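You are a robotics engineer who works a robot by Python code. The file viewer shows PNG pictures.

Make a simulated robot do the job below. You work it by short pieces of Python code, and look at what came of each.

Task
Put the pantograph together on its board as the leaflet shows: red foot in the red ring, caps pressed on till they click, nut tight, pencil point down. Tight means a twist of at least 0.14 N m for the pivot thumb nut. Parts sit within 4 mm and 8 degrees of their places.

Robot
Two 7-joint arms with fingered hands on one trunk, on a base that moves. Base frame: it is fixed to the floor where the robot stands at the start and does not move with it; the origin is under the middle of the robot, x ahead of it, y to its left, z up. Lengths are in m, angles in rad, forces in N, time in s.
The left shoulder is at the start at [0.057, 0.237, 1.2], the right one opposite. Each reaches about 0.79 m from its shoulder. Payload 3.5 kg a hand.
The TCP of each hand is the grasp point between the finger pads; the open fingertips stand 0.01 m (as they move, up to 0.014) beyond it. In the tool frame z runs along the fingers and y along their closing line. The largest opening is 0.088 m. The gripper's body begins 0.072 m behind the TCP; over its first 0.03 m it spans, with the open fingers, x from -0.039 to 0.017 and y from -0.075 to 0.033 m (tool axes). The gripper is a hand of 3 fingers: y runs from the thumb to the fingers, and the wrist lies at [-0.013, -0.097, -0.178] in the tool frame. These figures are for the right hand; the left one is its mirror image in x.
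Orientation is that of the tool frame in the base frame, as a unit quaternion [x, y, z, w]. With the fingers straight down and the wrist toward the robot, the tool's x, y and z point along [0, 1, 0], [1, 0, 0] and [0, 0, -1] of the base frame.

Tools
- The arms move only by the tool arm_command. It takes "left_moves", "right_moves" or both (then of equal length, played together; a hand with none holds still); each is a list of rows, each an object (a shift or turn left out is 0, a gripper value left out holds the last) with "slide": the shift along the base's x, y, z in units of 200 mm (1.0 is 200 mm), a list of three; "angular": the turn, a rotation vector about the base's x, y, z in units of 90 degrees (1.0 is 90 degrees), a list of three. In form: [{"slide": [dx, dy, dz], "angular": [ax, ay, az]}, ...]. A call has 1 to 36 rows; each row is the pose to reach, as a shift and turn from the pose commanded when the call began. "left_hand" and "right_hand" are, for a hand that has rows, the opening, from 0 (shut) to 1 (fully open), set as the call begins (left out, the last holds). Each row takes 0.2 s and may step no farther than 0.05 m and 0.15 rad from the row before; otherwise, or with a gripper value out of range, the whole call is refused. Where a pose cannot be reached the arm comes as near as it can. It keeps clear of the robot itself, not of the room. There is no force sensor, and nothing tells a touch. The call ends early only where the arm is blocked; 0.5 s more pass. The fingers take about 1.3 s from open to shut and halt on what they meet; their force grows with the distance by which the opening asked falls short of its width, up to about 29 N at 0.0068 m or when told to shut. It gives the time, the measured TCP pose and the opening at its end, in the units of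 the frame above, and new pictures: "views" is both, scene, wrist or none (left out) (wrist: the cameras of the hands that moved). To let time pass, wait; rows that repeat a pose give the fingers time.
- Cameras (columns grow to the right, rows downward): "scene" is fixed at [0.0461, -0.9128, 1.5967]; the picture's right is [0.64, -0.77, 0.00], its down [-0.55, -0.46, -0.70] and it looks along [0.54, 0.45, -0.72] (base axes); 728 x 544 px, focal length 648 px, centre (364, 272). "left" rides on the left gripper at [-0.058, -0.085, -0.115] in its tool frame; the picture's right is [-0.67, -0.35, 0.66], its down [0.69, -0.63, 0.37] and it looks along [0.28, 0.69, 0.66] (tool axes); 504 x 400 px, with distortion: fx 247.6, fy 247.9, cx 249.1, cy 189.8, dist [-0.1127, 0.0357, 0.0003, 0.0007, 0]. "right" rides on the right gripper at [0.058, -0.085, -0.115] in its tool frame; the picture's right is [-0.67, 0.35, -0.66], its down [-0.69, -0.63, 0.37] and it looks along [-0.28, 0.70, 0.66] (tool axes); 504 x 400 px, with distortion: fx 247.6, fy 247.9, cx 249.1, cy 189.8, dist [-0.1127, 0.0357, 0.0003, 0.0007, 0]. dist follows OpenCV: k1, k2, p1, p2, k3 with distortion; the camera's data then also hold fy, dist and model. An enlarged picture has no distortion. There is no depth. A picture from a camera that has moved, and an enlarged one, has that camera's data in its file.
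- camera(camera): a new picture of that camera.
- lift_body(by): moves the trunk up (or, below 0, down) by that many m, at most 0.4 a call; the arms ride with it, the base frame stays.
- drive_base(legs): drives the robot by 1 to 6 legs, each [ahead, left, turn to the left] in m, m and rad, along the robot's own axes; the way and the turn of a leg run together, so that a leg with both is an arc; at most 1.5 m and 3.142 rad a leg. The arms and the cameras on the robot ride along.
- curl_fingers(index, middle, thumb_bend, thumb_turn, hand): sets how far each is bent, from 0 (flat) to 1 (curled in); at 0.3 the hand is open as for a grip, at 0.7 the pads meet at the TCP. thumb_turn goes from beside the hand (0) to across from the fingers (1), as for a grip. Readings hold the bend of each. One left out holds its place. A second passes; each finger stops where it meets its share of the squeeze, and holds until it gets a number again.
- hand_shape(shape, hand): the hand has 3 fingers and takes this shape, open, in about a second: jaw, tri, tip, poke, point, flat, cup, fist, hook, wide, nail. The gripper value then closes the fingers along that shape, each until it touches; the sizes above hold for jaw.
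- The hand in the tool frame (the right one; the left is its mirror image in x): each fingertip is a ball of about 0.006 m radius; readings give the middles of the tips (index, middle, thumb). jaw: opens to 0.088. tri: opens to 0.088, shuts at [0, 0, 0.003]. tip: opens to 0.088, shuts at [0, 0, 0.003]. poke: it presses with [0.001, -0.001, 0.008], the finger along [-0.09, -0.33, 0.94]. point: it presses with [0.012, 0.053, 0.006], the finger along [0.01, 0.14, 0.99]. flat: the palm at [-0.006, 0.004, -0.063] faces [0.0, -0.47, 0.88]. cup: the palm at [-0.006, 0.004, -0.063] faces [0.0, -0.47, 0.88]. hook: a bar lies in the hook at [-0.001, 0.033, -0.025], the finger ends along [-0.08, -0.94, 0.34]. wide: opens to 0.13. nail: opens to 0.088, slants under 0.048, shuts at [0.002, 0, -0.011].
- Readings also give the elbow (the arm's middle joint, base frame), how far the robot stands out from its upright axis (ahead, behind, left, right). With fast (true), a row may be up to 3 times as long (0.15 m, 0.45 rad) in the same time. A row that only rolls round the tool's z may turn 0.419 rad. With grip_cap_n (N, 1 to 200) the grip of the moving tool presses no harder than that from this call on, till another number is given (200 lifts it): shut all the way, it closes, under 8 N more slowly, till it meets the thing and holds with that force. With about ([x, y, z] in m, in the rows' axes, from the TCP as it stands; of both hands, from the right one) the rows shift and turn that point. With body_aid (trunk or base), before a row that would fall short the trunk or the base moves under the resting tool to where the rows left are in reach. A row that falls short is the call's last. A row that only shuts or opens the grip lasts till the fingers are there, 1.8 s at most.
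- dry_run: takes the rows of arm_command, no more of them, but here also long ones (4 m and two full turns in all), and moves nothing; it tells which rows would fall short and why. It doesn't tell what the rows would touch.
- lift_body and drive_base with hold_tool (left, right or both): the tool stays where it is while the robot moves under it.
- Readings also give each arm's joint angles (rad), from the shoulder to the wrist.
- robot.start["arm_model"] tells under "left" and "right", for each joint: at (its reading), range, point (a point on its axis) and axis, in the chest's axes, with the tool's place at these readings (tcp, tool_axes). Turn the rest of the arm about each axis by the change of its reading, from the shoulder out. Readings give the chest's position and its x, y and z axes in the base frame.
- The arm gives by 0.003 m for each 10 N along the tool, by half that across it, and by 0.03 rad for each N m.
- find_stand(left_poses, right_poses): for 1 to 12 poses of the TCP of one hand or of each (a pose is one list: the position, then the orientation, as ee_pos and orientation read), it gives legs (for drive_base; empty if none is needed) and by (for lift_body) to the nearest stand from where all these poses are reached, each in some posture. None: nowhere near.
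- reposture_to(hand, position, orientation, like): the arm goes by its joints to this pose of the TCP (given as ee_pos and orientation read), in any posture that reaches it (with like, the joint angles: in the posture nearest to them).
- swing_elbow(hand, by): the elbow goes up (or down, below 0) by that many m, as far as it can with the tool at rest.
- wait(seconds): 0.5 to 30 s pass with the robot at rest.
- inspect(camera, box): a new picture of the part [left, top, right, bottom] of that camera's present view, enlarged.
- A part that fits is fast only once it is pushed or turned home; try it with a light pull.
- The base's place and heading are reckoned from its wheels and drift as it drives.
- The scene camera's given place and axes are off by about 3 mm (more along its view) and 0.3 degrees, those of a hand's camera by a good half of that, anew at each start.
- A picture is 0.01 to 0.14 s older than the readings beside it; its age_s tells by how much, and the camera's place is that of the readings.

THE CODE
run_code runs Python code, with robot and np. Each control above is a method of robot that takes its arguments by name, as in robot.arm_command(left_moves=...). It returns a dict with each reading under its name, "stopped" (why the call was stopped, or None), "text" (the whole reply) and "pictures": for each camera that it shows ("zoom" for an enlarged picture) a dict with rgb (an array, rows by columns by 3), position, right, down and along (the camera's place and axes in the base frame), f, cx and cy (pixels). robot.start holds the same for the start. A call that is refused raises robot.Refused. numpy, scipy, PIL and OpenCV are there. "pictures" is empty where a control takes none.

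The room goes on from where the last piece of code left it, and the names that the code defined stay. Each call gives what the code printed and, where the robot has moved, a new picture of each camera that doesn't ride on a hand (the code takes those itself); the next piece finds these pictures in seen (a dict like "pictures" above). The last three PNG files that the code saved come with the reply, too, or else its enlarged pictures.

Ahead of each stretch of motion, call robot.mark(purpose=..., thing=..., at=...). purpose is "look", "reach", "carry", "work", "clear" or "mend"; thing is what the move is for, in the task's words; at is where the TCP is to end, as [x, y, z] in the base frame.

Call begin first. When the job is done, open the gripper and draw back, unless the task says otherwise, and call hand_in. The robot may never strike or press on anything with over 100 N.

Request:
begin()

```text
The code runs in /workdir/runs/start0.
time: 0.0
left_ee_pos: [0.5359, -0.0123, 1.0898]
left_orientation: [0.707, 0.707, 0.0, -0.001]
left_grip_width: 0.0876
left_shape: jaw
left_bend: [0.3, 0.3, 0.3, 0.97]
left_fingertips: [[-0.0051, 0.0495, 0.0028], [0.0089, 0.0505, 0.0027], [-0.0002, -0.0499, 0.0008]]
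left_joint angles: [1.136, -0.162, -0.173, 1.592, 0.935, -2.637, 1.566]
left_elbow: [0.2972, 0.1306, 1.0519]
right_ee_pos: [0.3326, -0.4523, 1.035]
right_orientation: [0.707, 0.707, 0.0, -0.001]
right_grip_width: 0.0876
right_shape: jaw
right_bend: [0.3, 0.3, 0.3, 0.97]
right_fingertips: [[0.0048, 0.0491, 0.0019], [-0.0085, 0.0502, 0.003], [-0.0002, -0.0493, 0.0018]]
right_joint angles: [0.204, 2.56, -0.82, 2.293, 0.646, 0.068, 1.548]
right_elbow: [0.0483, -0.4222, 1.435]
trunk travel left (down, up): [-0.269, 0.185]
robot x, y, heading: [-0.0002, -0.0003, 0.0]
stands out: [0.6, 0.23, 0.314, 0.517]
chest position: [0.0006, -0.0016, 1.1936]
chest axes: [[0.9955, 0.0002, -0.0943], [0.0, 1.0, 0.0017], [0.0943, -0.0017, 0.9955]]
at 0 s; pictures: scene
```

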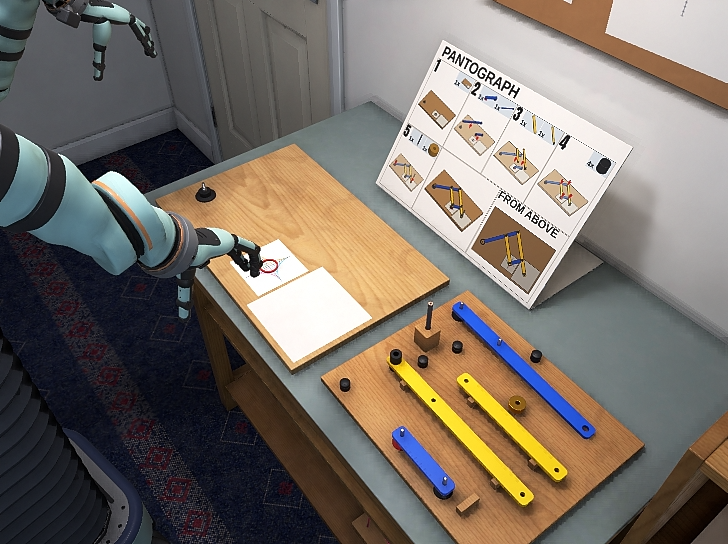

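```python
from PIL import Image
import os
def save(p,name):
    Image.fromarray(p['rgb']).save(name)
r=robot.inspect(camera='scene',box=[370,30,640,310]); save(r['pictures']['zoom'],'a.png'); print(r['text'])
r=robot.inspect(camera='scene',box=[400,55,520,175]); save(r['pictures']['zoom'],'b.png')
r=robot.inspect(camera='scene',box=[490,110,620,230]); save(r['pictures']['zoom'],'c.png')
print(robot.start.keys()); print(robot.start['arm_model'])
```

```text
1.94 times; it has an f, cx and cy of its own
dict_keys(['stopped', 'text', 'time', 'left_ee_pos', 'left_orientation', 'left_grip_width', 'left_shape', 'left_bend', 'left_fingertips', 'left_joint angles', 'left_elbow', 'right_ee_pos', 'right_orientation', 'right_grip_width', 'right_shape', 'right_bend', 'right_fingertips', 'right_joint angles', 'right_elbow', 'trunk travel left (down, up)', 'robot x, y, heading', 'stands out', 'chest position', 'chest axes', 'pictures', 'arm_model'])
{'left': {'at': [1.13603, -0.16284, -0.17331, 1.59157, 0.93532, -2.63684, 1.56591], 'range': [[-1.15192, 2.96706], [-0.40143, 2.56563], [-2.56563, 2.56563], [0.03491, 2.51327], [-2.86234, 2.86234], [-2.86234, 2.86234], [-3.00197, 3.00197]], 'point': [[0.0374, 0.1751, 0.0007], [0.0554, 0.2391, 0.0117], [0.1288, 0.2105, -0.0326], [0.31, 0.1317, -0.1115], [0.3635, 0.0846, -0.0474], [0.4269, 0.0043, 0.1179], [0.4641, 0.0042, 0.0773]], 'axis': [[0.0005, -0.9558, -0.2939], [0.4193, -0.2666, 0.8678], [-0.8125, 0.3162, 0.4897], [-0.4712, -0.8509, -0.2324], [-0.3263, 0.4129, -0.8503], [-0.9765, -0.0045, -0.2157], [-0.6752, 0.0018, 0.7377]], 'slides': [False, False, False, False, False, False, False], 'tcp': [0.5403, -0.0088, -0.0499], 'tool_axes': [[0.0002, 1.0, -0.0022], [0.9955, 0.0, 0.0953], [0.0953, -0.0023, -0.9955]]}, 'right': {'at': [0.20508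, 2.5597, -0.82083, 2.29389, 0.6456, 0.06824, 1.54811], 'range': [[-1.15192, 2.96706], [-0.40143, 2.56563], [-2.56563, 2.56563], [0.03491, 2.51327], [-2.86234, 2.86234], [-2.86234, 2.86234], [-3.00197, 3.00197]], 'point': [[0.0373, -0.171, 0.0013], [0.0413, -0.2382, 0.0018], [0.0295, -0.2881, 0.0762], [0.0244, -0.4209, 0.2424], [0.0982, -0.4491, 0.188], [0.2291, -0.4608, 0.0448], [0.2663, -0.4609, 0.0042]], 'axis': [[-0.0008, -0.9548, 0.2972], [-0.9786, -0.0603, -0.1965], [-0.1313, -0.552, 0.8234], [0.6082, 0.611, 0.5066], [0.6738, -0.0601, -0.7365], [0.9763, -0.0186, 0.2156], [0.6752, -0.001, -0.7377]], 'slides': [False, False, False, False, False, False, False], 'tcp': [0.3425, -0.4484, -0.123], 'tool_axes': [[-0.0006, 1.0, -0.002], [0.9955, 0.0008, 0.0953], [0.0953, -0.0019, -0.9954]]}}
at 0 s; pictures: a.png, b.png, c.png
```

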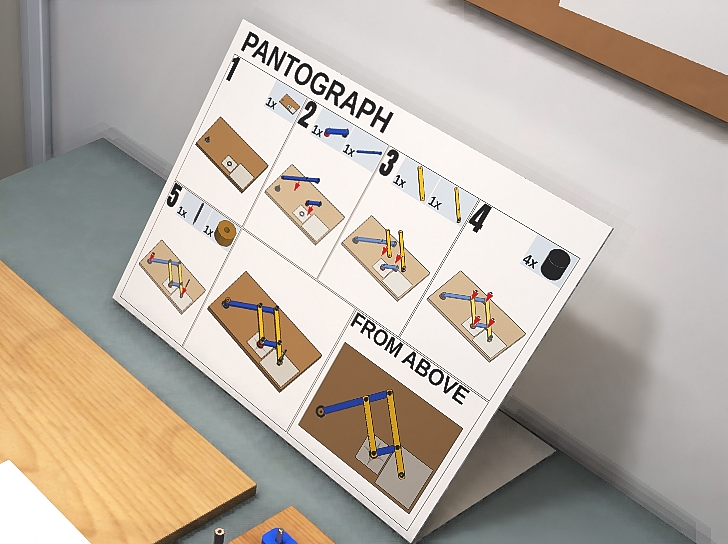

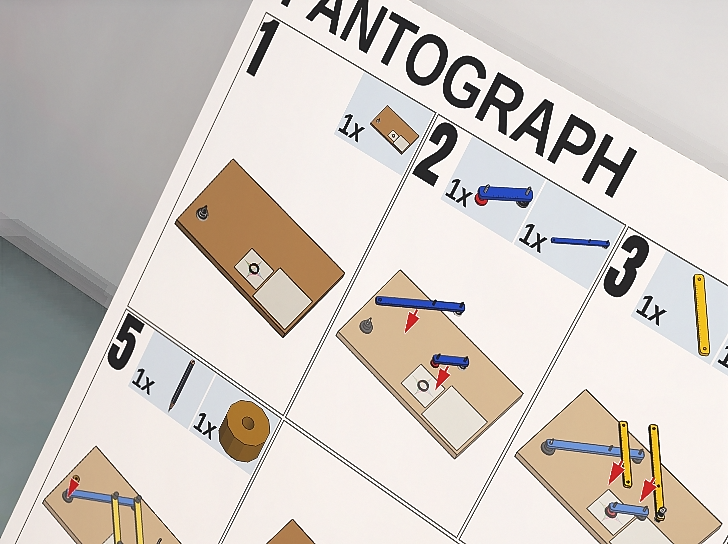

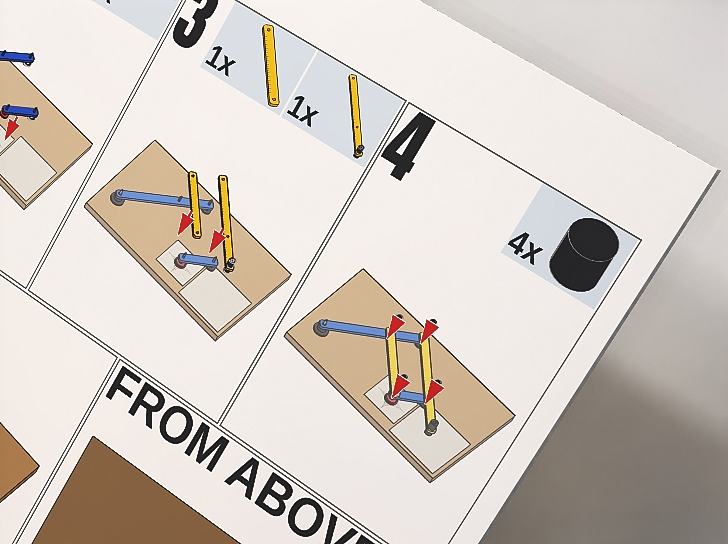

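```python
def Z(cam,box,name):
    r=robot.inspect(camera=cam,box=box); p=r['pictures']['zoom']; save(p,name); return p
Z('scene',[375,120,475,215],'a.png')
Z('scene',[415,160,505,250],'b.png')
Z('scene',[460,185,575,310],'c.png')
```

```text
at 0 s; pictures: a.png, b.png, c.png
```

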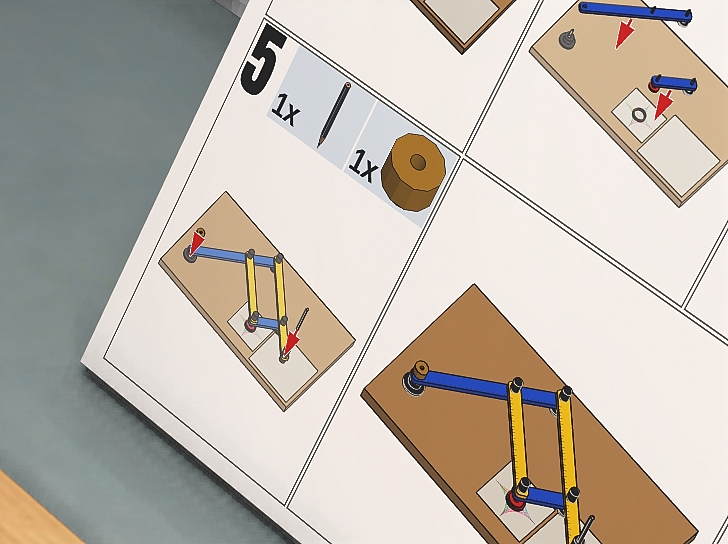

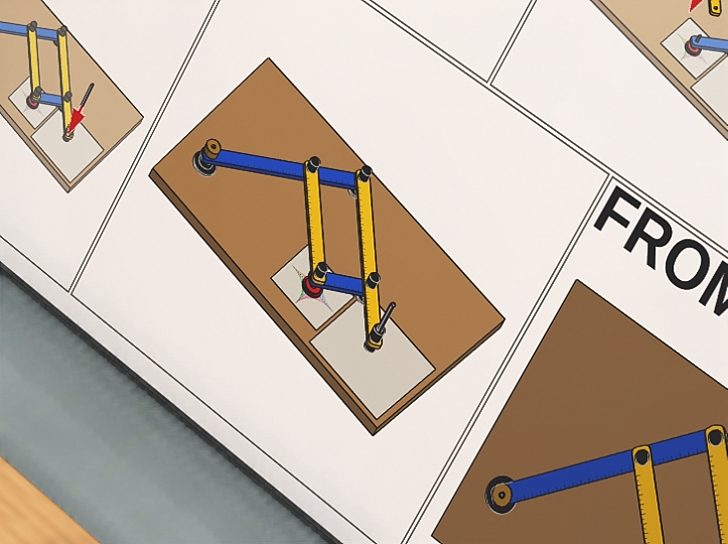

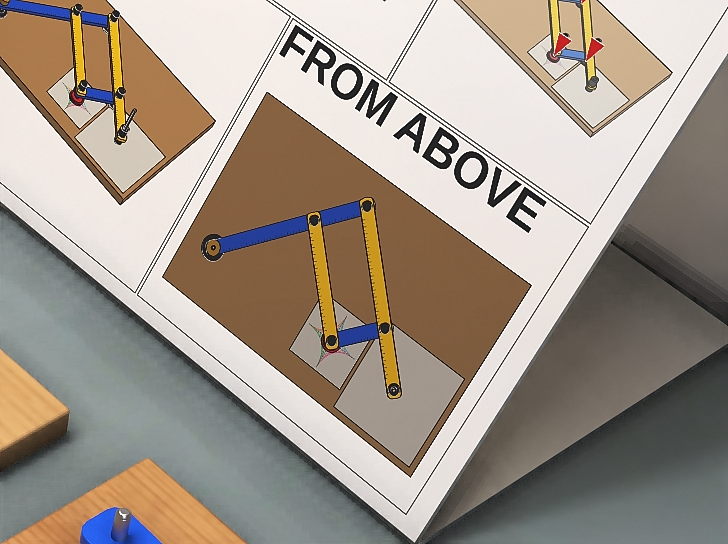

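```python
Z('scene',[320,280,660,544],'a.png')
Z('scene',[370,285,490,395],'b.png')
Z('scene',[380,410,500,520],'c.png')
```

```text
at 0 s; pictures: a.png, b.png, c.png
```

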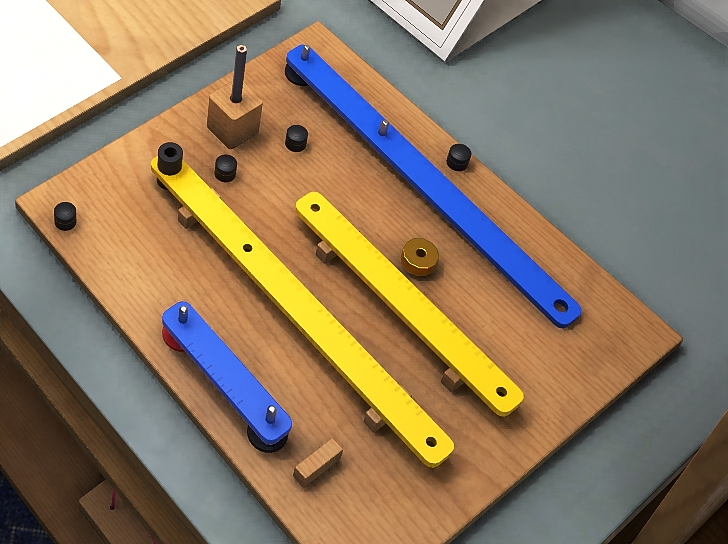

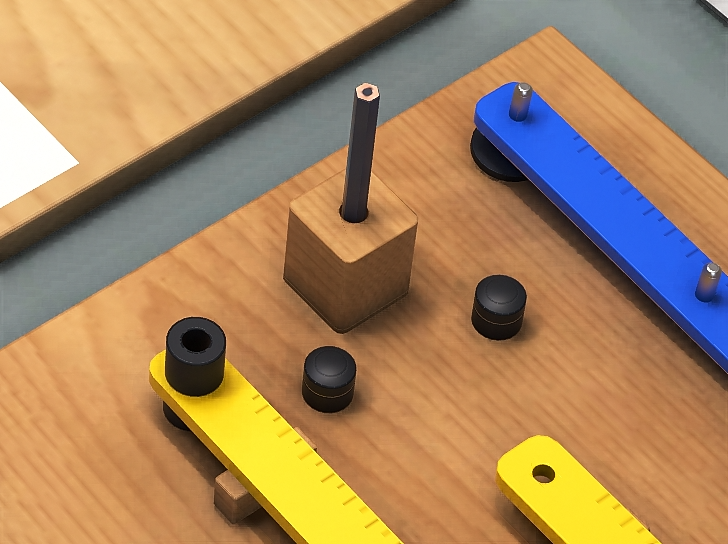

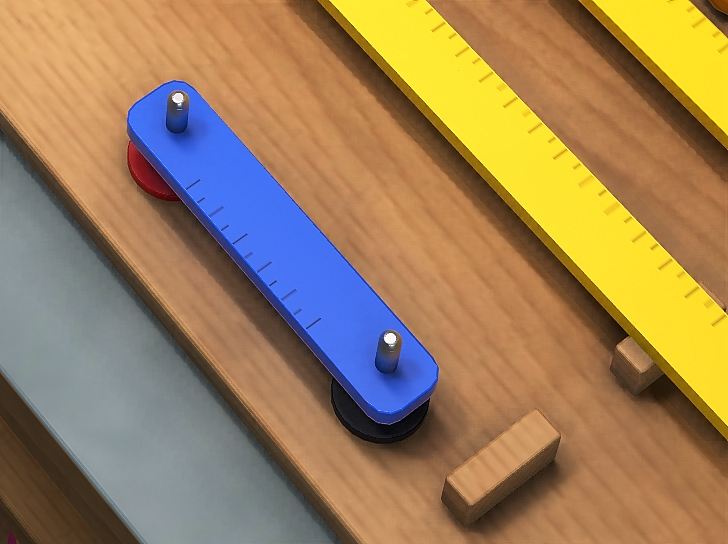

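```python
Z('scene',[150,130,460,380],'a.png')
Z('scene',[165,160,255,230],'b.png')
Z('scene',[490,335,630,460],'c.png')
```

```text
at 0 s; pictures: a.png, b.png, c.png
```

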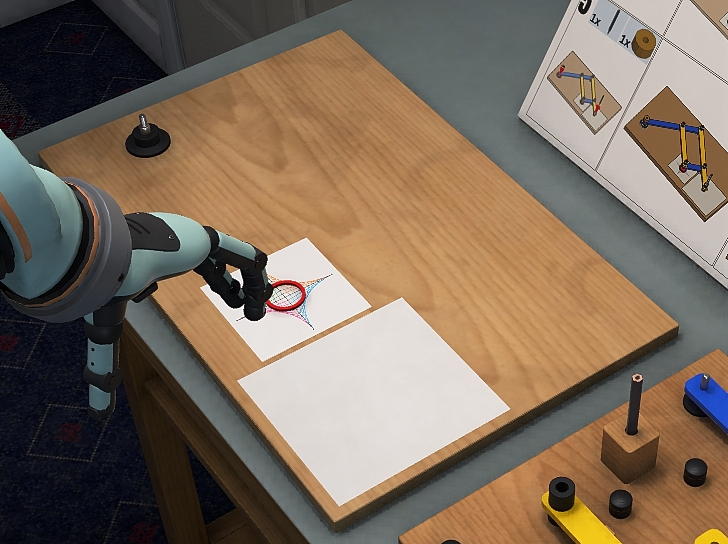

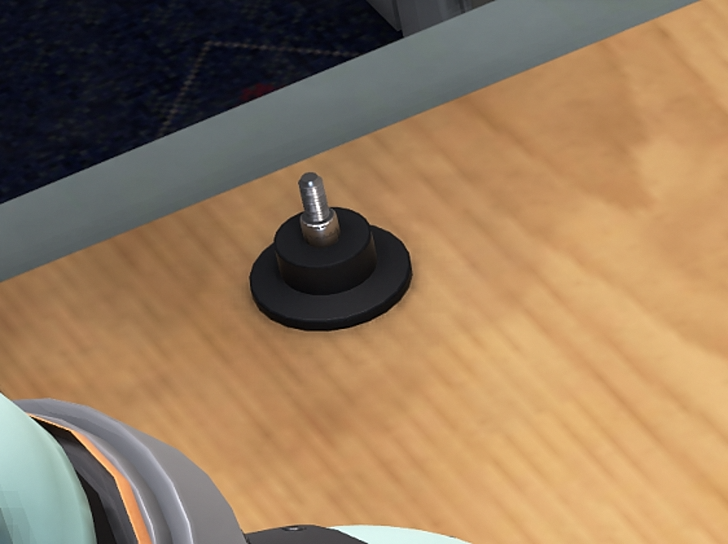

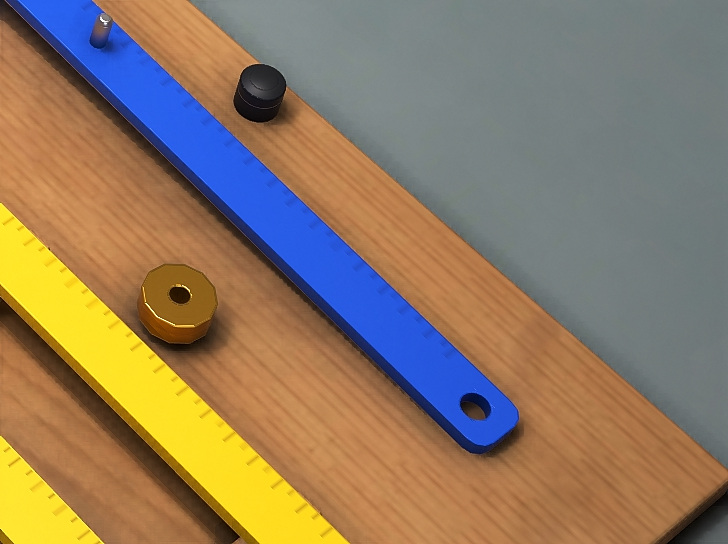

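```python
r=robot.camera(camera='left'); save(r['pictures']['left'],'a.png'); print({k:v for k,v in r['pictures']['left'].items() if k!='rgb'})
r=robot.camera(camera='right'); save(r['pictures']['right'],'b.png'); print({k:v for k,v in r['pictures']['right'].items() if k!='rgb'})
p=Z('scene',[220,225,320,305],'c.png'); print({k:v for k,v in p.items() if k!='rgb'})
print({k:v for k,v in robot.start['pictures']['scene'].items() if k!='rgb'})
```

```text
{'position': array([ 0.4525, -0.0699,  1.2058]), 'right': array([-0.3501, -0.6692, -0.6554]), 'down': array([-0.63 ,  0.686, -0.364]), 'along': array([ 0.6932,  0.2855, -0.6618]), 'f': 247.6, 'cx': 249.1, 'cy': 189.8, 'fy': 247.9, 'dist': array([-0.1127,  0.0357,  0.0003,  0.0007,  0.    ]), 'model': 'radial', 'age_s': 0.034}
{'position': array([ 0.2483, -0.394 ,  1.1514]), 'right': array([ 0.3498, -0.671 ,  0.6537]), 'down': array([-0.629 , -0.6854, -0.3669]), 'along': array([ 0.6942, -0.2829, -0.6618]), 'f': 247.6, 'cx': 249.1, 'cy': 189.8, 'fy': 247.9, 'dist': array([-0.1127,  0.0357,  0.0003,  0.0007,  0.    ]), 'model': 'radial', 'age_s': 0.019}
{'position': array([ 0.0461, -0.9128,  1.5967]), 'right': array([ 0.6407, -0.7678,  0.    ]), 'down': array([-0.5498, -0.4588, -0.698 ]), 'along': array([ 0.5359,  0.4472, -0.7161]), 'f': 4409.0, 'cx': 1003.2, 'cy': 319.6, 'age_s': 0.104}
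{'position': array([ 0.0461, -0.9128,  1.5967]), 'right': array([ 0.6407, -0.7678,  0.    ]), 'down': array([-0.5498, -0.4588, -0.698 ]), 'along': array([ 0.5359,  0.4472, -0.7161]), 'f': 648.4, 'cx': 364.0, 'cy': 272.0, 'age_s': 0.104}
at 0 s; pictures: a.png, b.png, c.png
```

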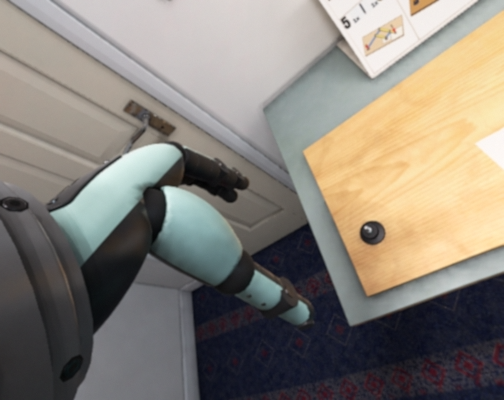

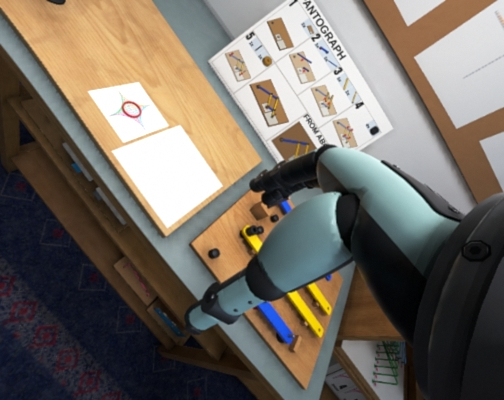

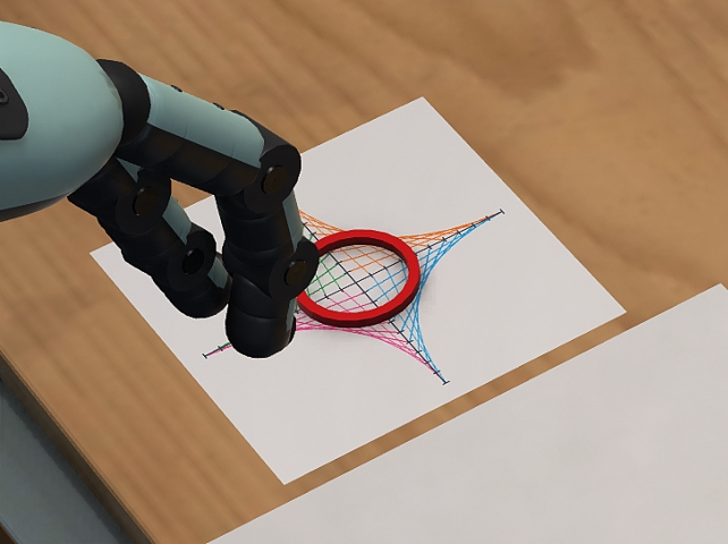

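```python
import cv2, pickle
from scipy.spatial.transform import Rotation as Rot
from scipy.optimize import least_squares
P={}
def ray(p,u,v):
    x=(u-p['cx'])/p['f']; y=(v-p['cy'])/p.get('fy',p['f'])
    if 'dist' in p and p['dist'] is not None:
        K=np.array([[p['f'],0,p['cx']],[0,p['fy'],p['cy']],[0,0,1]])
        x,y=cv2.undistortPointsIter(np.array([[[u,v]]],float),K,np.array(p['dist']),None,None,(3,100,1e-9))[0,0]
    d=p['along']+x*p['right']+y*p['down']
    return np.array(p['position']),d/np.linalg.norm(d)
def onz(p,u,v,z):
    o,d=ray(p,u,v); return o+d*(z-o[2])/d[2]
def proj(p,X):
    X=np.asarray(X,float); d=X-p['position']
    x=d@p['right']/(d@p['along']); y=d@p['down']/(d@p['along'])
    if 'dist' in p and p['dist'] is not None:
        k1,k2,p1,p2,k3=p['dist']; r2=x*x+y*y; s=1+k1*r2+k2*r2*r2
        x,y=x*s+2*p1*x*y+p2*(r2+2*x*x), y*s+p1*(r2+2*y*y)+2*p2*x*y
    return np.stack([p['cx']+p['f']*x,p['cy']+p.get('fy',p['f'])*y],-1)
def tri(*obs):
    A=np.zeros((3,3));b=np.zeros(3);R=[]
    for p,u,v in obs:
        o,d=ray(p,u,v); M=np.eye(3)-np.outer(d,d); A+=M;b+=M@o;R.append((o,M))
    X=np.linalg.solve(A,b)
    return X,[round(float(np.linalg.norm(M@(X-o))),4) for o,M in R]
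np.set_printoptions(precision=4,suppress=True,linewidth=150)
P['r0a']=Z('right',[70,60,270,250],'a.png')
P['r0b']=Z('right',[180,180,350,390],'b.png')
P['l0a']=Z('left',[290,130,500,330],'c.png')
```

```text
at 0 s; pictures: a.png, b.png, c.png
```

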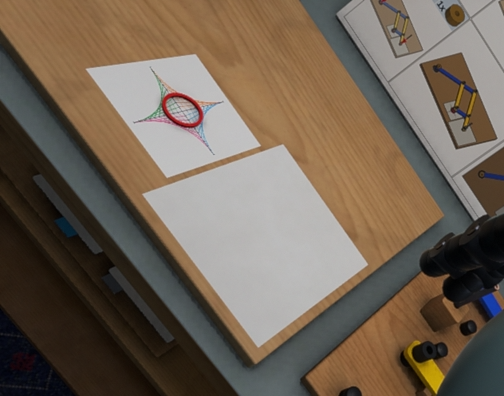

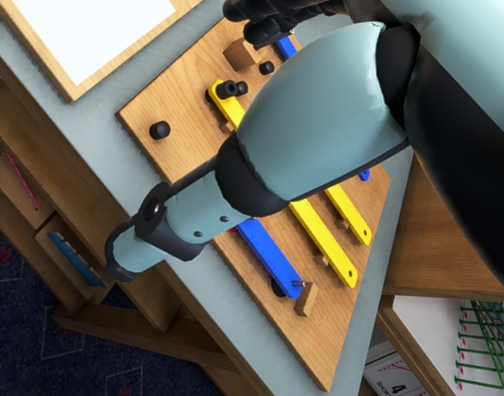

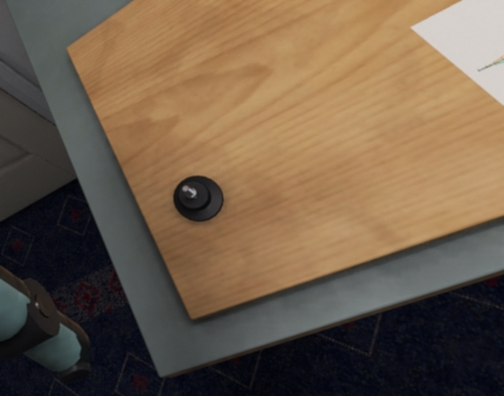

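```python
S=robot.start['pictures']['scene']
P['sB']=Z('scene',[150,130,460,380],'a.png')
P['sRing']=Z('scene',[220,225,320,305],'a.png')
P['sPiv']=Z('scene',[165,160,255,230],'a.png')
P['sT']=Z('scene',[320,280,660,544],'a.png')
sB=P['sB'];r0=P['r0a'];l0=P['l0a'];sR=P['sRing'];sT=P['sT'];r0b=P['r0b']
print('paper big corners')
for a,b in [((402,297),(283,144)),((510,409),(368,265)),((339,506),(258,347)),((237,379),(142,193))]:
    print(tri((sB,*a),(r0,*b)))
print('small')
for a,b in [((423,96),(196,55)),((626,312),(261,146)),((284,484),(168,177)),((89,252),(86,69))]:
    print(tri((sR,*a),(r0,*b)))
print('small L',tri((sR,423,96),(l0,411,28)),tri((sR,89,252),(l0,411,28)))
print('ring',tri((sR,358,275),(r0,182.5,109)))
print('board',tri((sB,341,30),(l0,67,48)),tri((sB,39,151),(l0,192,317)),tri((sB,679,326),(r0,444,214)),tri((sB,336,523),(r0,255,362)))
print('pivot top',tri((P['sPiv'],311,179),(l0,185,189)))
print('tray',tri((sT,16,201),(r0b,118,113)))
print('cap',tri((sT,65,210),(r0b,161,128)))
print('holes',tri((sT,431,441),(r0b,350,274)),tri((sT,501,391),(r0b,366,234)))
print('pin',tri((sT,272,410),(r0b,303,283)))
os.remove('a.png')
```

```text
paper big corners
(array([ 0.6061, -0.3519,  0.8002]), [0.0003, 0.0003])
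(array([ 0.5708, -0.4917,  0.8004]), [0.0004, 0.0004])
(array([ 0.4274, -0.4559,  0.8001]), [0.0001, 0.0001])
(array([ 0.4614, -0.3165,  0.8019]), [0.0004, 0.0004])
small
(array([ 0.6057, -0.2457,  0.8016]), [0.0004, 0.0004])
(array([ 0.5824, -0.3412,  0.8009]), [0.0002, 0.0002])
(array([ 0.4865, -0.3178,  0.8018]), [0.0003, 0.0003])
(array([ 0.5092, -0.2223,  0.8024]), [0.0002, 0.0002])
small L (array([ 0.61  , -0.2404,  0.7958]), [0.0002, 0.0002]) (array([ 0.556, -0.22 ,  0.811]), [0.0453, 0.0453])
ring (array([ 0.5485, -0.2796,  0.8007]), [0.0002, 0.0002])
board (array([ 0.8442, -0.053 ,  0.7955]), [0.0001, 0.0001]) (array([0.5371, 0.0211, 0.7973]), [0.0003, 0.0003]) (array([ 0.7246, -0.5369,  0.7976]), [0.001, 0.001]) (array([ 0.418 , -0.462 ,  0.7961]), [0.0003, 0.0003])
pivot top (array([ 0.6072, -0.0442,  0.8276]), [0.0002, 0.0002])
tray (array([ 0.4369, -0.5029,  0.7931]), [0.0005, 0.0005])
cap (array([ 0.4463, -0.5419,  0.8069]), [0.0008, 0.0008])
holes (array([ 0.4578, -0.8291,  0.8152]), [0.0008, 0.0008]) (array([ 0.5138, -0.8463,  0.8169]), [0.0009, 0.0009])
pin (array([ 0.4072, -0.7453,  0.8273]), [0.0001, 0.0001])
at 0 s; pictures: 021_zoom.png, 022_zoom.png, 023_zoom.png
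```

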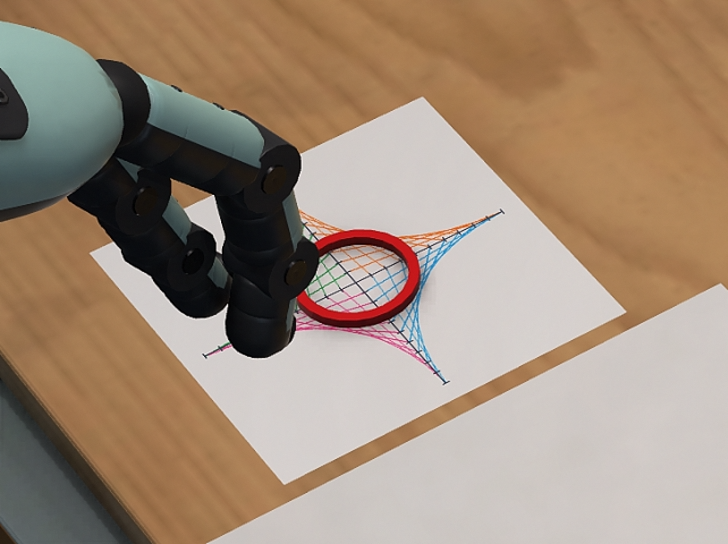

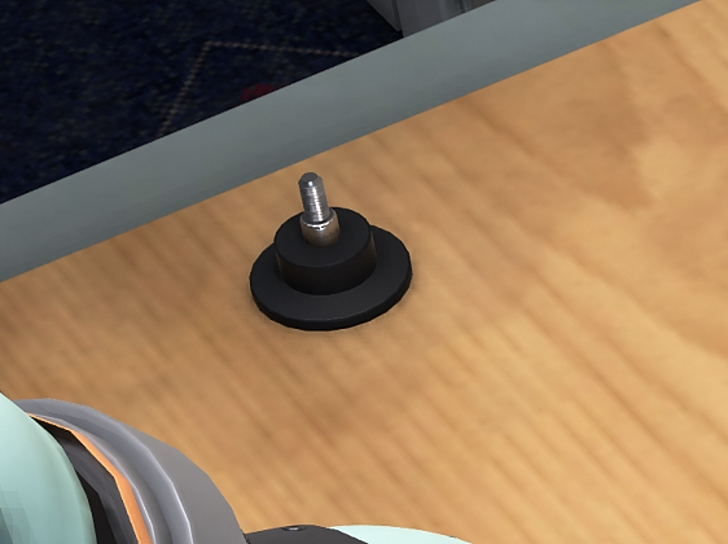

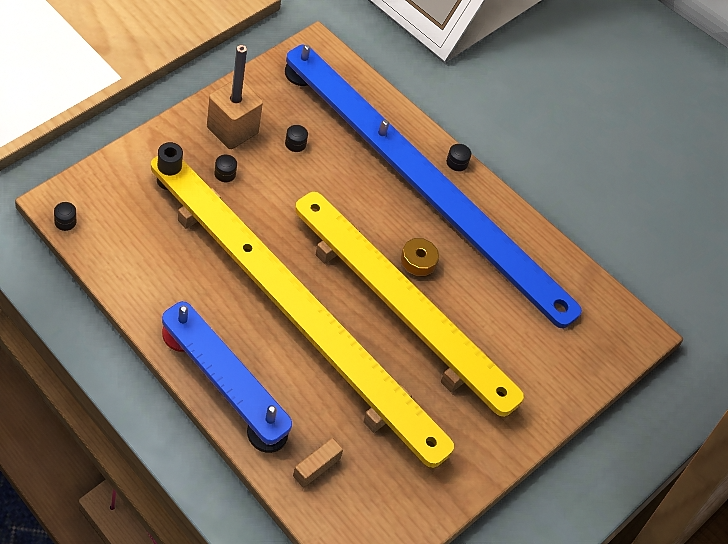

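```python
P['s1']=Z('scene',[430,285,550,375],'a.png')
P['s2']=Z('scene',[500,385,620,475],'b.png')
P['s3']=Z('scene',[470,440,590,530],'c.png')
```

```text
at 0 s; pictures: a.png, b.png, c.png
```

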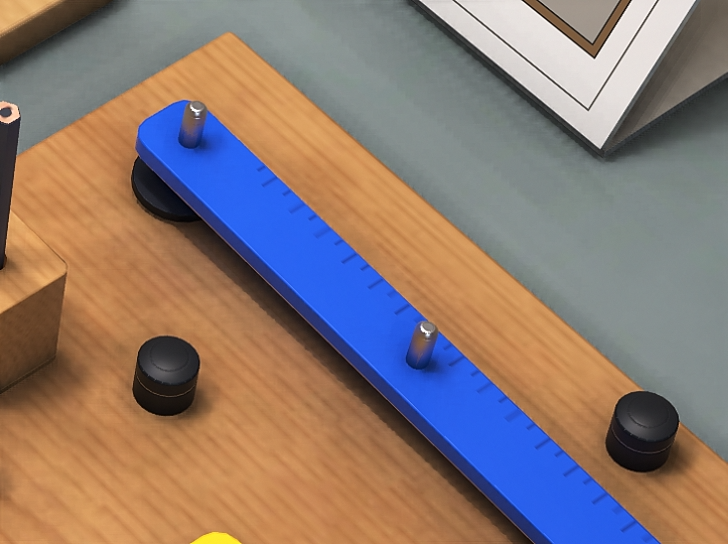

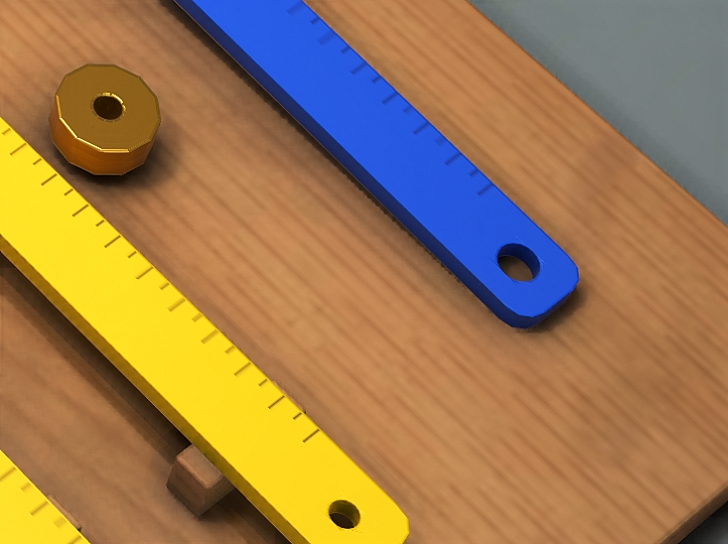

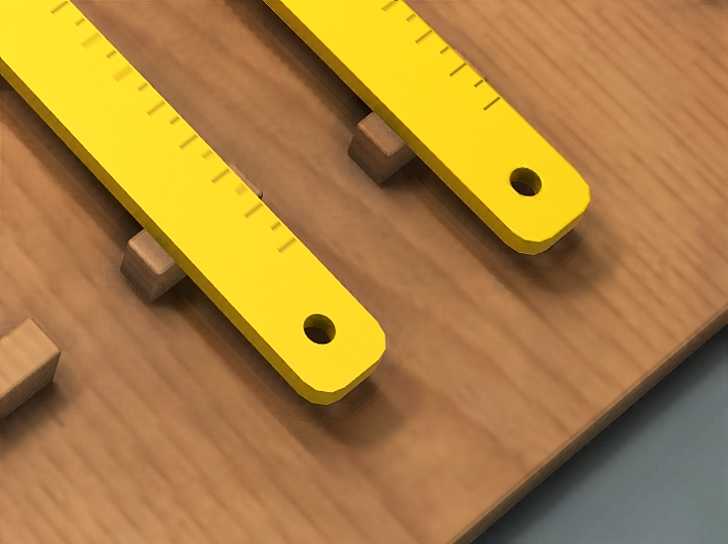

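```python
P['s4']=Z('scene',[330,335,450,425],'a.png')
P['s5']=Z('scene',[375,418,495,520],'b.png')
P['s6']=Z('scene',[430,335,550,425],'c.png')
```

```text
at 0 s; pictures: a.png, b.png, c.png
```

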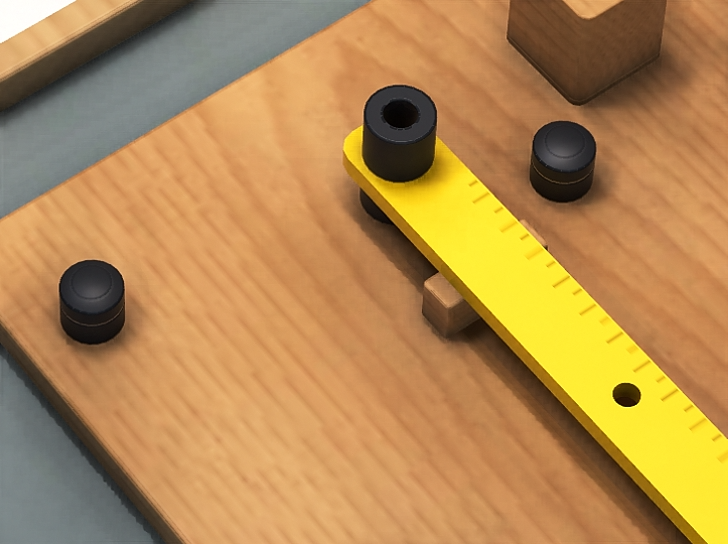

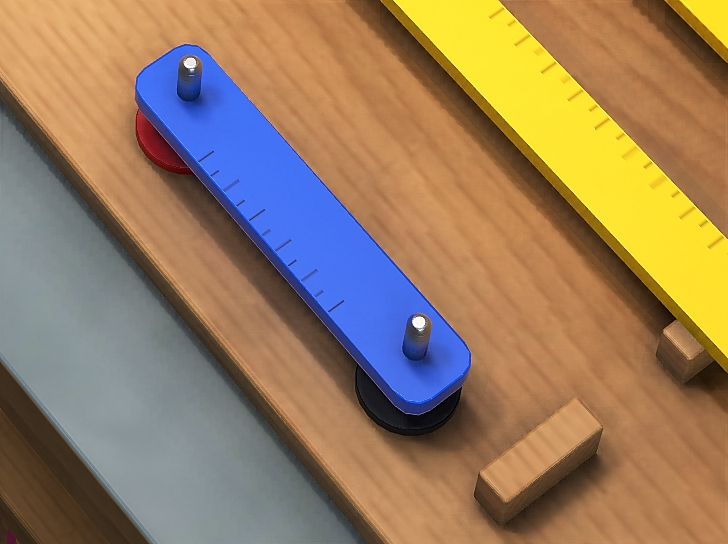

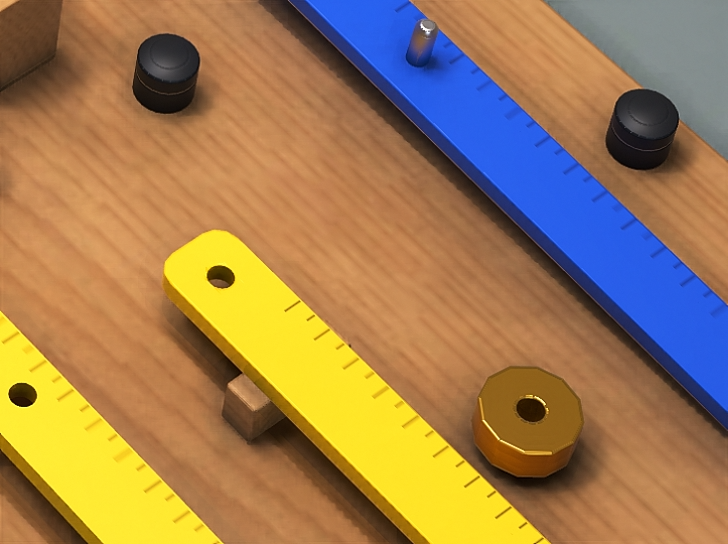

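```python
def height(p,base,top,z0):
    B=onz(p,*base,z0); o,d=ray(p,*top)
    t=((B[:2]-o[:2])@d[:2])/(d[:2]@d[:2]); return (o+t*d)[2]-z0, B
zt=0.793
s1,s2,s3,s4,s5,s6=[P['s%d'%i] for i in range(1,7)]
print('block',height(s5,(502,524),(503,500),zt))
print('block y',height(s3,(149,304),(158,276),zt),height(s3,(380,184),(389,156),zt))
for zy in [0.811,0.813,0.815]:
    h1=onz(s3,320,329,zy);h2=onz(s4,627,394.5,zy); h3=onz(s3,526,182,zy);h4=onz(s6,221,276,zy)
    print(zy,h1,h2,np.linalg.norm(h1-h2),h3,h4,np.linalg.norm(h3-h4))
zb=0.813
a=onz(s5,188,93,zb);b=onz(s5,415,352,zb);print('short blue',a,b,np.linalg.norm(a-b))
print('pin h',height(s5,(188,93),(190,63),zb),height(s5,(415,352),(419,322),zb))
a=onz(s1,189,141,zb);b=onz(s1,419,361,zb-0.004);c=onz(s2,519,262,zt+0.006);print('long blue',a,b,c,np.linalg.norm(a-b),np.linalg.norm(b-c))
def mm(p,X,px): return px*((X-p['position'])@p['along'])/p['f']*1000
X=onz(s5,415,352,zb);print('pin d',mm(s5,X,26),'foot',mm(s5,X,106))
X=onz(s3,320,329,zb);print('hole d',mm(s3,X,32))
X=onz(s2,519,262,0.8);print('piv hole d',mm(s2,X,43))
X=onz(s2,108,107,0.807);print('nut',X,mm(s2,X,106),mm(s2,X,30))
X=onz(s4,92,290,0.807);print('cap',X,mm(s4,X,66))
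X=onz(s4,400,114,0.83);print('holder',X,mm(s4,X,74),mm(s4,X,37))
sP=P['sPiv']
X=onz(sP,331,279,0.799);print('pivot',X,mm(sP,X,162),mm(sP,X,98),mm(sP,X,37),mm(sP,X,26))
for t in [(323,238),(319,220),(311,179)]: print(height(sP,(332,281),t,0.799))
X=onz(sR,357,274,0.803);print('ring',X,mm(sR,X,126),mm(sR,X,102))
print('bar w',np.linalg.norm(onz(s3,0,55,zb)-onz(s3,68,0,zb)))
print('foot red center',onz(s5,183,130,zt+0.003), 'black',onz(s5,408,384,zt+0.003))
```

```text
block (np.float64(0.012337829926261867), array([ 0.3946, -0.7818,  0.793 ]))
block y (np.float64(0.013094897765952851), array([ 0.4514, -0.796 ,  0.793 ])) (np.float64(0.012431284136524279), array([ 0.508 , -0.8202,  0.793 ]))
0.811 [ 0.4606 -0.8291  0.811 ] [ 0.5022 -0.6607  0.811 ] 0.1734511341890598 [ 0.5182 -0.8463  0.811 ] [ 0.56   -0.6778  0.811 ] 0.1735322960254632
0.813 [ 0.4596 -0.8293  0.813 ] [ 0.501  -0.6613  0.813 ] 0.1730096141834875 [ 0.517  -0.8464  0.813 ] [ 0.5587 -0.6784  0.813 ] 0.17309056942236922
0.815 [ 0.4585 -0.8295  0.815 ] [ 0.4999 -0.6619  0.815 ] 0.17256809417791535 [ 0.5158 -0.8466  0.815 ] [ 0.5574 -0.679   0.815 ] 0.17264884281927528
short blue [ 0.4281 -0.6611  0.813 ] [ 0.4077 -0.7453  0.813 ] 0.08672168003635819
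pin h (np.float64(0.014533355077039789), array([ 0.4281, -0.6611,  0.813 ])) (np.float64(0.015110217479792909), array([ 0.4077, -0.7453,  0.813 ]))
long blue [ 0.6698 -0.5947  0.813 ] [ 0.6487 -0.679   0.809 ] [ 0.6074 -0.846   0.799 ] 0.08704540464331921 0.17224498430711466
pin d 6.239728774504361 foot 25.438894234517775
hole d 6.696509938986856
piv hole d 9.883613547950464
nut [ 0.5778 -0.7536  0.807 ] 24.92829653865366 7.055178265656697
cap [ 0.4459 -0.5431  0.807 ] 15.915778389678076
holder [ 0.5209 -0.5778  0.83  ] 18.000475632659217 9.000237816329609
pivot [ 0.6047 -0.0468  0.799 ] 40.43958633740925 24.463453463371028 9.236201817803348 6.4903039800780284
(np.float64(0.013584425340667505), array([ 0.6043, -0.0476,  0.799 ]))
(np.float64(0.01922182500102354), array([ 0.6043, -0.0476,  0.799 ]))
(np.float64(0.031867213501880376), array([ 0.6043, -0.0476,  0.799 ]))
ring [ 0.5473 -0.2808  0.803 ] 31.99657571287705 25.90198986280523
bar w 0.021488068425249172
foot red center [ 0.4271 -0.6611  0.796 ] black [ 0.4077 -0.7451  0.796 ]
at 0 s; pictures: none, as the robot has not moved
```

```python
P['leaf']=Z('scene',[475,215,560,285],'a.png')
for nm,px in dict(bl=(376,182),br=(531,309)).items(): print(nm,onz(S,*px,0.782))
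AM=robot.start['arm_model']
def fk(side,q,pts=False):
    m=AM[side]; T=np.eye(4); J=[]
    for i in range(7):
        a=np.array(m['axis'][i]);a=a/np.linalg.norm(a);p=np.array(m['point'][i])
        J.append((T[:3,:3]@p+T[:3,3],T[:3,:3]@a))
        R=Rot.from_rotvec(a*(q[i]-m['at'][i])).as_matrix(); Ti=np.eye(4);Ti[:3,:3]=R;Ti[:3,3]=p-R@p; T=T@Ti
    pos=T[:3,:3]@np.array(m['tcp'])+T[:3,3]; R=T[:3,:3]@Rot.from_matrix(np.array(m['tool_axes']).T).as_matrix()
    return (pos,R,J) if pts else (pos,R)
def Rdown(psi):
    return Rot.from_euler('z',psi,degrees=True).as_matrix()@np.array([[0,1,0],[1,0,0],[0,0,-1.]])
def quat(R): return Rot.from_matrix(R).as_quat().tolist()
def pose(p,psi): return list(map(float,p))+quat(Rdown(psi))
st=robot.start
C0=np.array(st['chest position']);CR0=np.array(st['chest axes']).T
for s in ['left','right']:
    p,R=fk(s,st[s+'_joint angles']); print(C0+CR0@p,st[s+'_ee_pos'])
tests={'sb pick':((0.418,-0.703,0.813),-13.6),'sb place':((0.570,-0.317,0.819),32.2),
'lb pick a':((0.644,-0.70,0.807),-13.8),'lb place a':((0.684,-0.174,0.819),-147.8),
'lb pick b':((0.644,-0.70,0.807),166.2),'lb place b':((0.684,-0.174,0.819),32.2),
'sy pick':((0.538,-0.762,0.813),-13.8),'sy place':((0.622,-0.237,0.825),120.2),'sy place2':((0.622,-0.237,0.825),-59.8),
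'ly pick':((0.495,-0.685,0.813),-13.8),'ly pick2':((0.495,-0.685,0.813),166.2),'ly place':((0.615,-0.342,0.825),120.2),'ly place2':((0.615,-0.342,0.825),-59.8)}
for k,(p,psi) in tests.items():
    r=robot.find_stand(right_poses=[pose(p,psi)]); r2=robot.find_stand(left_poses=[pose(p,psi)]); print(k,'R:',r['text'],'| L:',r2['text'])
```

```text
bl [ 0.8672 -0.2593  0.782 ]
br [ 0.7677 -0.6722  0.782 ]
[ 0.534  -0.0097  1.0931] [0.5359, -0.0123, 1.0898]
[ 0.3301 -0.4501  1.0382] [0.3326, -0.4523, 1.035]
sb pick R: legs: [[0.075, -0.075, 0.0]]
by: 0.0 | L: legs: [[0.075, -0.525, 0.0]]
by: 0.0
sb place R: legs: []
by: -0.1 | L: legs: [[0.225, -0.225, 0.0]]
by: 0.0
lb pick a R: legs: [[0.15, -0.15, 0.0]]
by: -0.1 | L: legs: [[0.15, -0.525, 0.0]]
by: -0.2
lb place a R: legs: [[0.225, 0.075, 0.0]]
by: -0.1 | L: legs: [[0.225, -0.15, 0.0]]
by: -0.2
lb pick b R: legs: [[0.225, -0.225, 0.0]]
by: -0.2 | L: legs: [[0.15, -0.675, 0.0], [0.0, 0.0, -0.262]]
by: -0.2
lb place b R: legs: [[0.075, 0.0, 0.0]]
by: -0.1 | L: legs: [[0.15, -0.15, 0.0]]
by: -0.1
sy pick R: legs: [[0.075, -0.15, 0.0]]
by: -0.1 | L: legs: [[0.075, -0.6, 0.0]]
by: -0.1
sy place R: legs: [[0.15, 0.0, 0.0]]
by: -0.1 | L: legs: [[0.225, -0.225, 0.0]]
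by: -0.2
sy place2 R: legs: []
by: -0.2 | L: legs: [[0.15, -0.075, 0.0]]
by: -0.1
ly pick R: legs: [[0.075, -0.075, 0.0]]
by: -0.1 | L: legs: [[0.15, -0.525, 0.0]]
by: 0.0
ly pick2 R: legs: [[0.15, -0.15, 0.0]]
by: -0.2 | L: legs: [[0.15, -0.525, 0.0], [0.0, 0.0, -0.262]]
by: -0.2
ly place R: legs: [[0.15, -0.075, 0.0]]
by: -0.1 | L: legs: [[0.15, -0.375, 0.0]]
by: -0.2
ly place2 R: legs: []
by: -0.2 | L: legs: [[0.15, -0.15, 0.0]]
by: -0.2
at 0 s; pictures: scene, a.png
```

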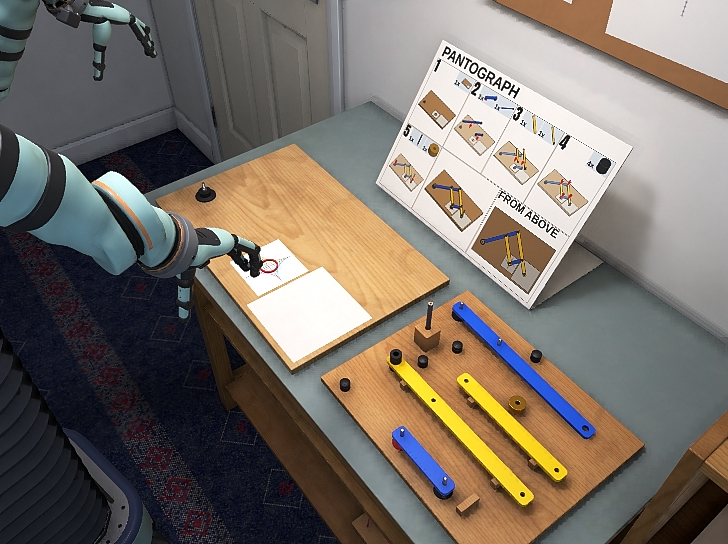

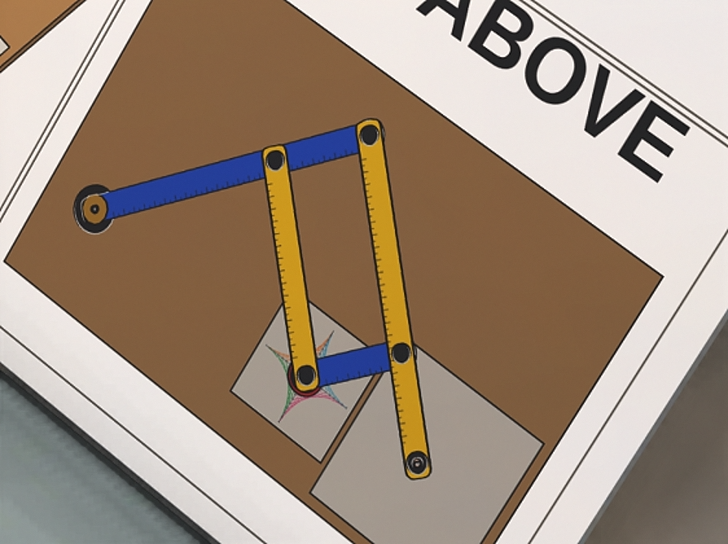

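```python
for keys in [['sb pick','sb place','lb pick b','lb place b','sy pick','sy place','ly pick','ly place'],
             ['sb pick','sb place','lb pick a','lb place a','sy pick','sy place','ly pick','ly place'],
             ['sb pick','sb place','lb pick b','lb place b','sy pick','sy place2','ly pick2','ly place2']]:
    ps=[pose(*tests[k]) for k in keys]+[pose((0.6045,-0.047,0.83),0),pose((0.6045,-0.047,0.83),90),pose((0.743,-0.267,0.84),20)]
    print(robot.find_stand(right_poses=ps)['text'])
print('table edge',onz(S,155,201,0.782),onz(S,290,385,0.782),onz(S,420,543,0.782),onz(S,372,101,0.782))
Z('scene',[0,300,330,544],'a.png')
Z('right',[0,100,300,400],'b.png')
```

```text
legs: [[0.15, -0.375, 0.0], [0.0, 0.0, 1.047]]
by: 0.0
legs: [[0.15, -0.075, 0.0], [0.0, 0.0, 0.262]]
by: -0.1
legs: [[0.15, -0.375, 0.0], [0.0, 0.0, 1.047]]
by: 0.0
table edge [0.5423 0.036  0.782 ] [ 0.403  -0.4704  0.782 ] [ 0.3383 -0.7599  0.782 ] [ 1.1009 -0.0572  0.782 ]
at 0 s; pictures: scene, a.png, b.png
```

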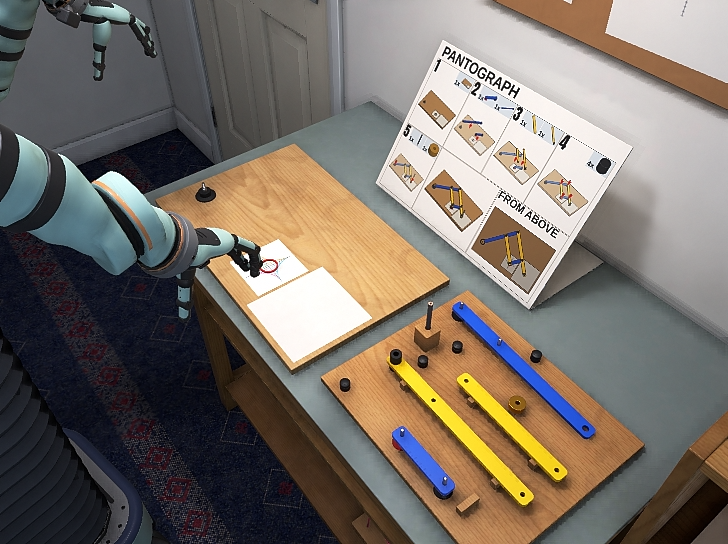

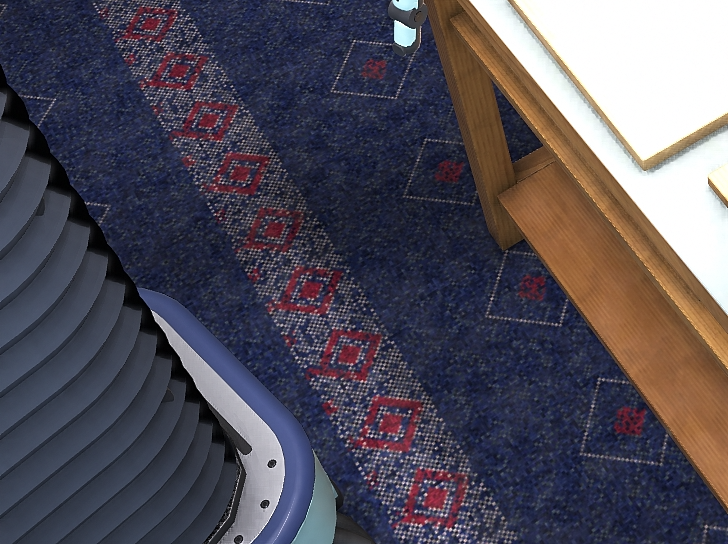

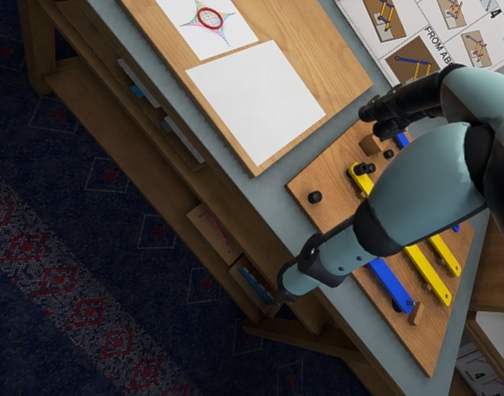

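```python
for x in np.arange(0.62,0.92,0.02):
    r=robot.find_stand(right_poses=[pose((x,-0.237,0.81),0)]); print(round(x,2),r['text'].replace('\n',' '))
for z in (0.2,0.25,0.3,0.35):
    print(z,[onz(S,*px,z)[:2].round(3).tolist() for px in [(70,432),(105,462),(135,490),(142,510),(135,535),(152,520)]])
p,R,J=fk('right',AM['right']['at'],True)
for j in J: print(j)
print(robot.find_stand.__doc__)
```

```text
0.62 legs: [] by: -0.1
0.64 legs: [[0.075, 0.0, 0.0]] by: 0.0
0.66 legs: [] by: -0.2
0.68 legs: [] by: -0.2
0.7 legs: [[0.075, 0.0, 0.0]] by: -0.1
0.72 legs: [[0.075, 0.0, 0.0]] by: -0.2
0.74 legs: [[0.075, 0.0, 0.0]] by: -0.2
0.76 legs: [[0.075, 0.0, 0.0]] by: -0.2
0.78 legs: [[0.15, 0.0, 0.0]] by: -0.1
0.8 legs: [[0.15, 0.0, 0.0]] by: -0.2
0.82 legs: [[0.15, 0.0, 0.0]] by: -0.2
0.84 legs: [[0.15, 0.0, 0.0]] by: -0.2
0.86 legs: [[0.225, 0.0, 0.0]] by: -0.1
0.88 legs: [[0.225, 0.0, 0.0]] by: -0.2
0.9 legs: [[0.225, 0.0, 0.0]] by: -0.2
0.92 legs: [[0.225, 0.0, 0.0]] by: -0.2
0.2 [[0.219, 0.16], [0.226, 0.027], [0.229, -0.084], [0.211, -0.135], [0.167, -0.169], [0.211, -0.17]]
0.25 [[0.212, 0.121], [0.22, -0.007], [0.223, -0.114], [0.205, -0.163], [0.163, -0.195], [0.205, -0.197]]
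0.3 [[0.206, 0.083], [0.214, -0.04], [0.216, -0.143], [0.199, -0.19], [0.158, -0.222], [0.199, -0.223]]
0.35 [[0.2, 0.044], [0.207, -0.074], [0.21, -0.173], [0.193, -0.218], [0.154, -0.249], [0.193, -0.25]]
(array([ 0.0373, -0.171 ,  0.0013]), array([-0.0008, -0.9548,  0.2972]))
(array([ 0.0413, -0.2382,  0.0018]), array([-0.9786, -0.0603, -0.1965]))
(array([ 0.0295, -0.2881,  0.0762]), array([-0.1313, -0.552 ,  0.8234]))
(array([ 0.0244, -0.4209,  0.2424]), array([0.6082, 0.611 , 0.5066]))
(array([ 0.0982, -0.4491,  0.188 ]), array([ 0.6738, -0.0601, -0.7365]))
(array([ 0.2291, -0.4608,  0.0448]), array([ 0.9763, -0.0186,  0.2156]))
(array([ 0.2663, -0.4609,  0.0042]), array([ 0.6752, -0.001 , -0.7377]))
None
at 0 s; pictures: scene
```

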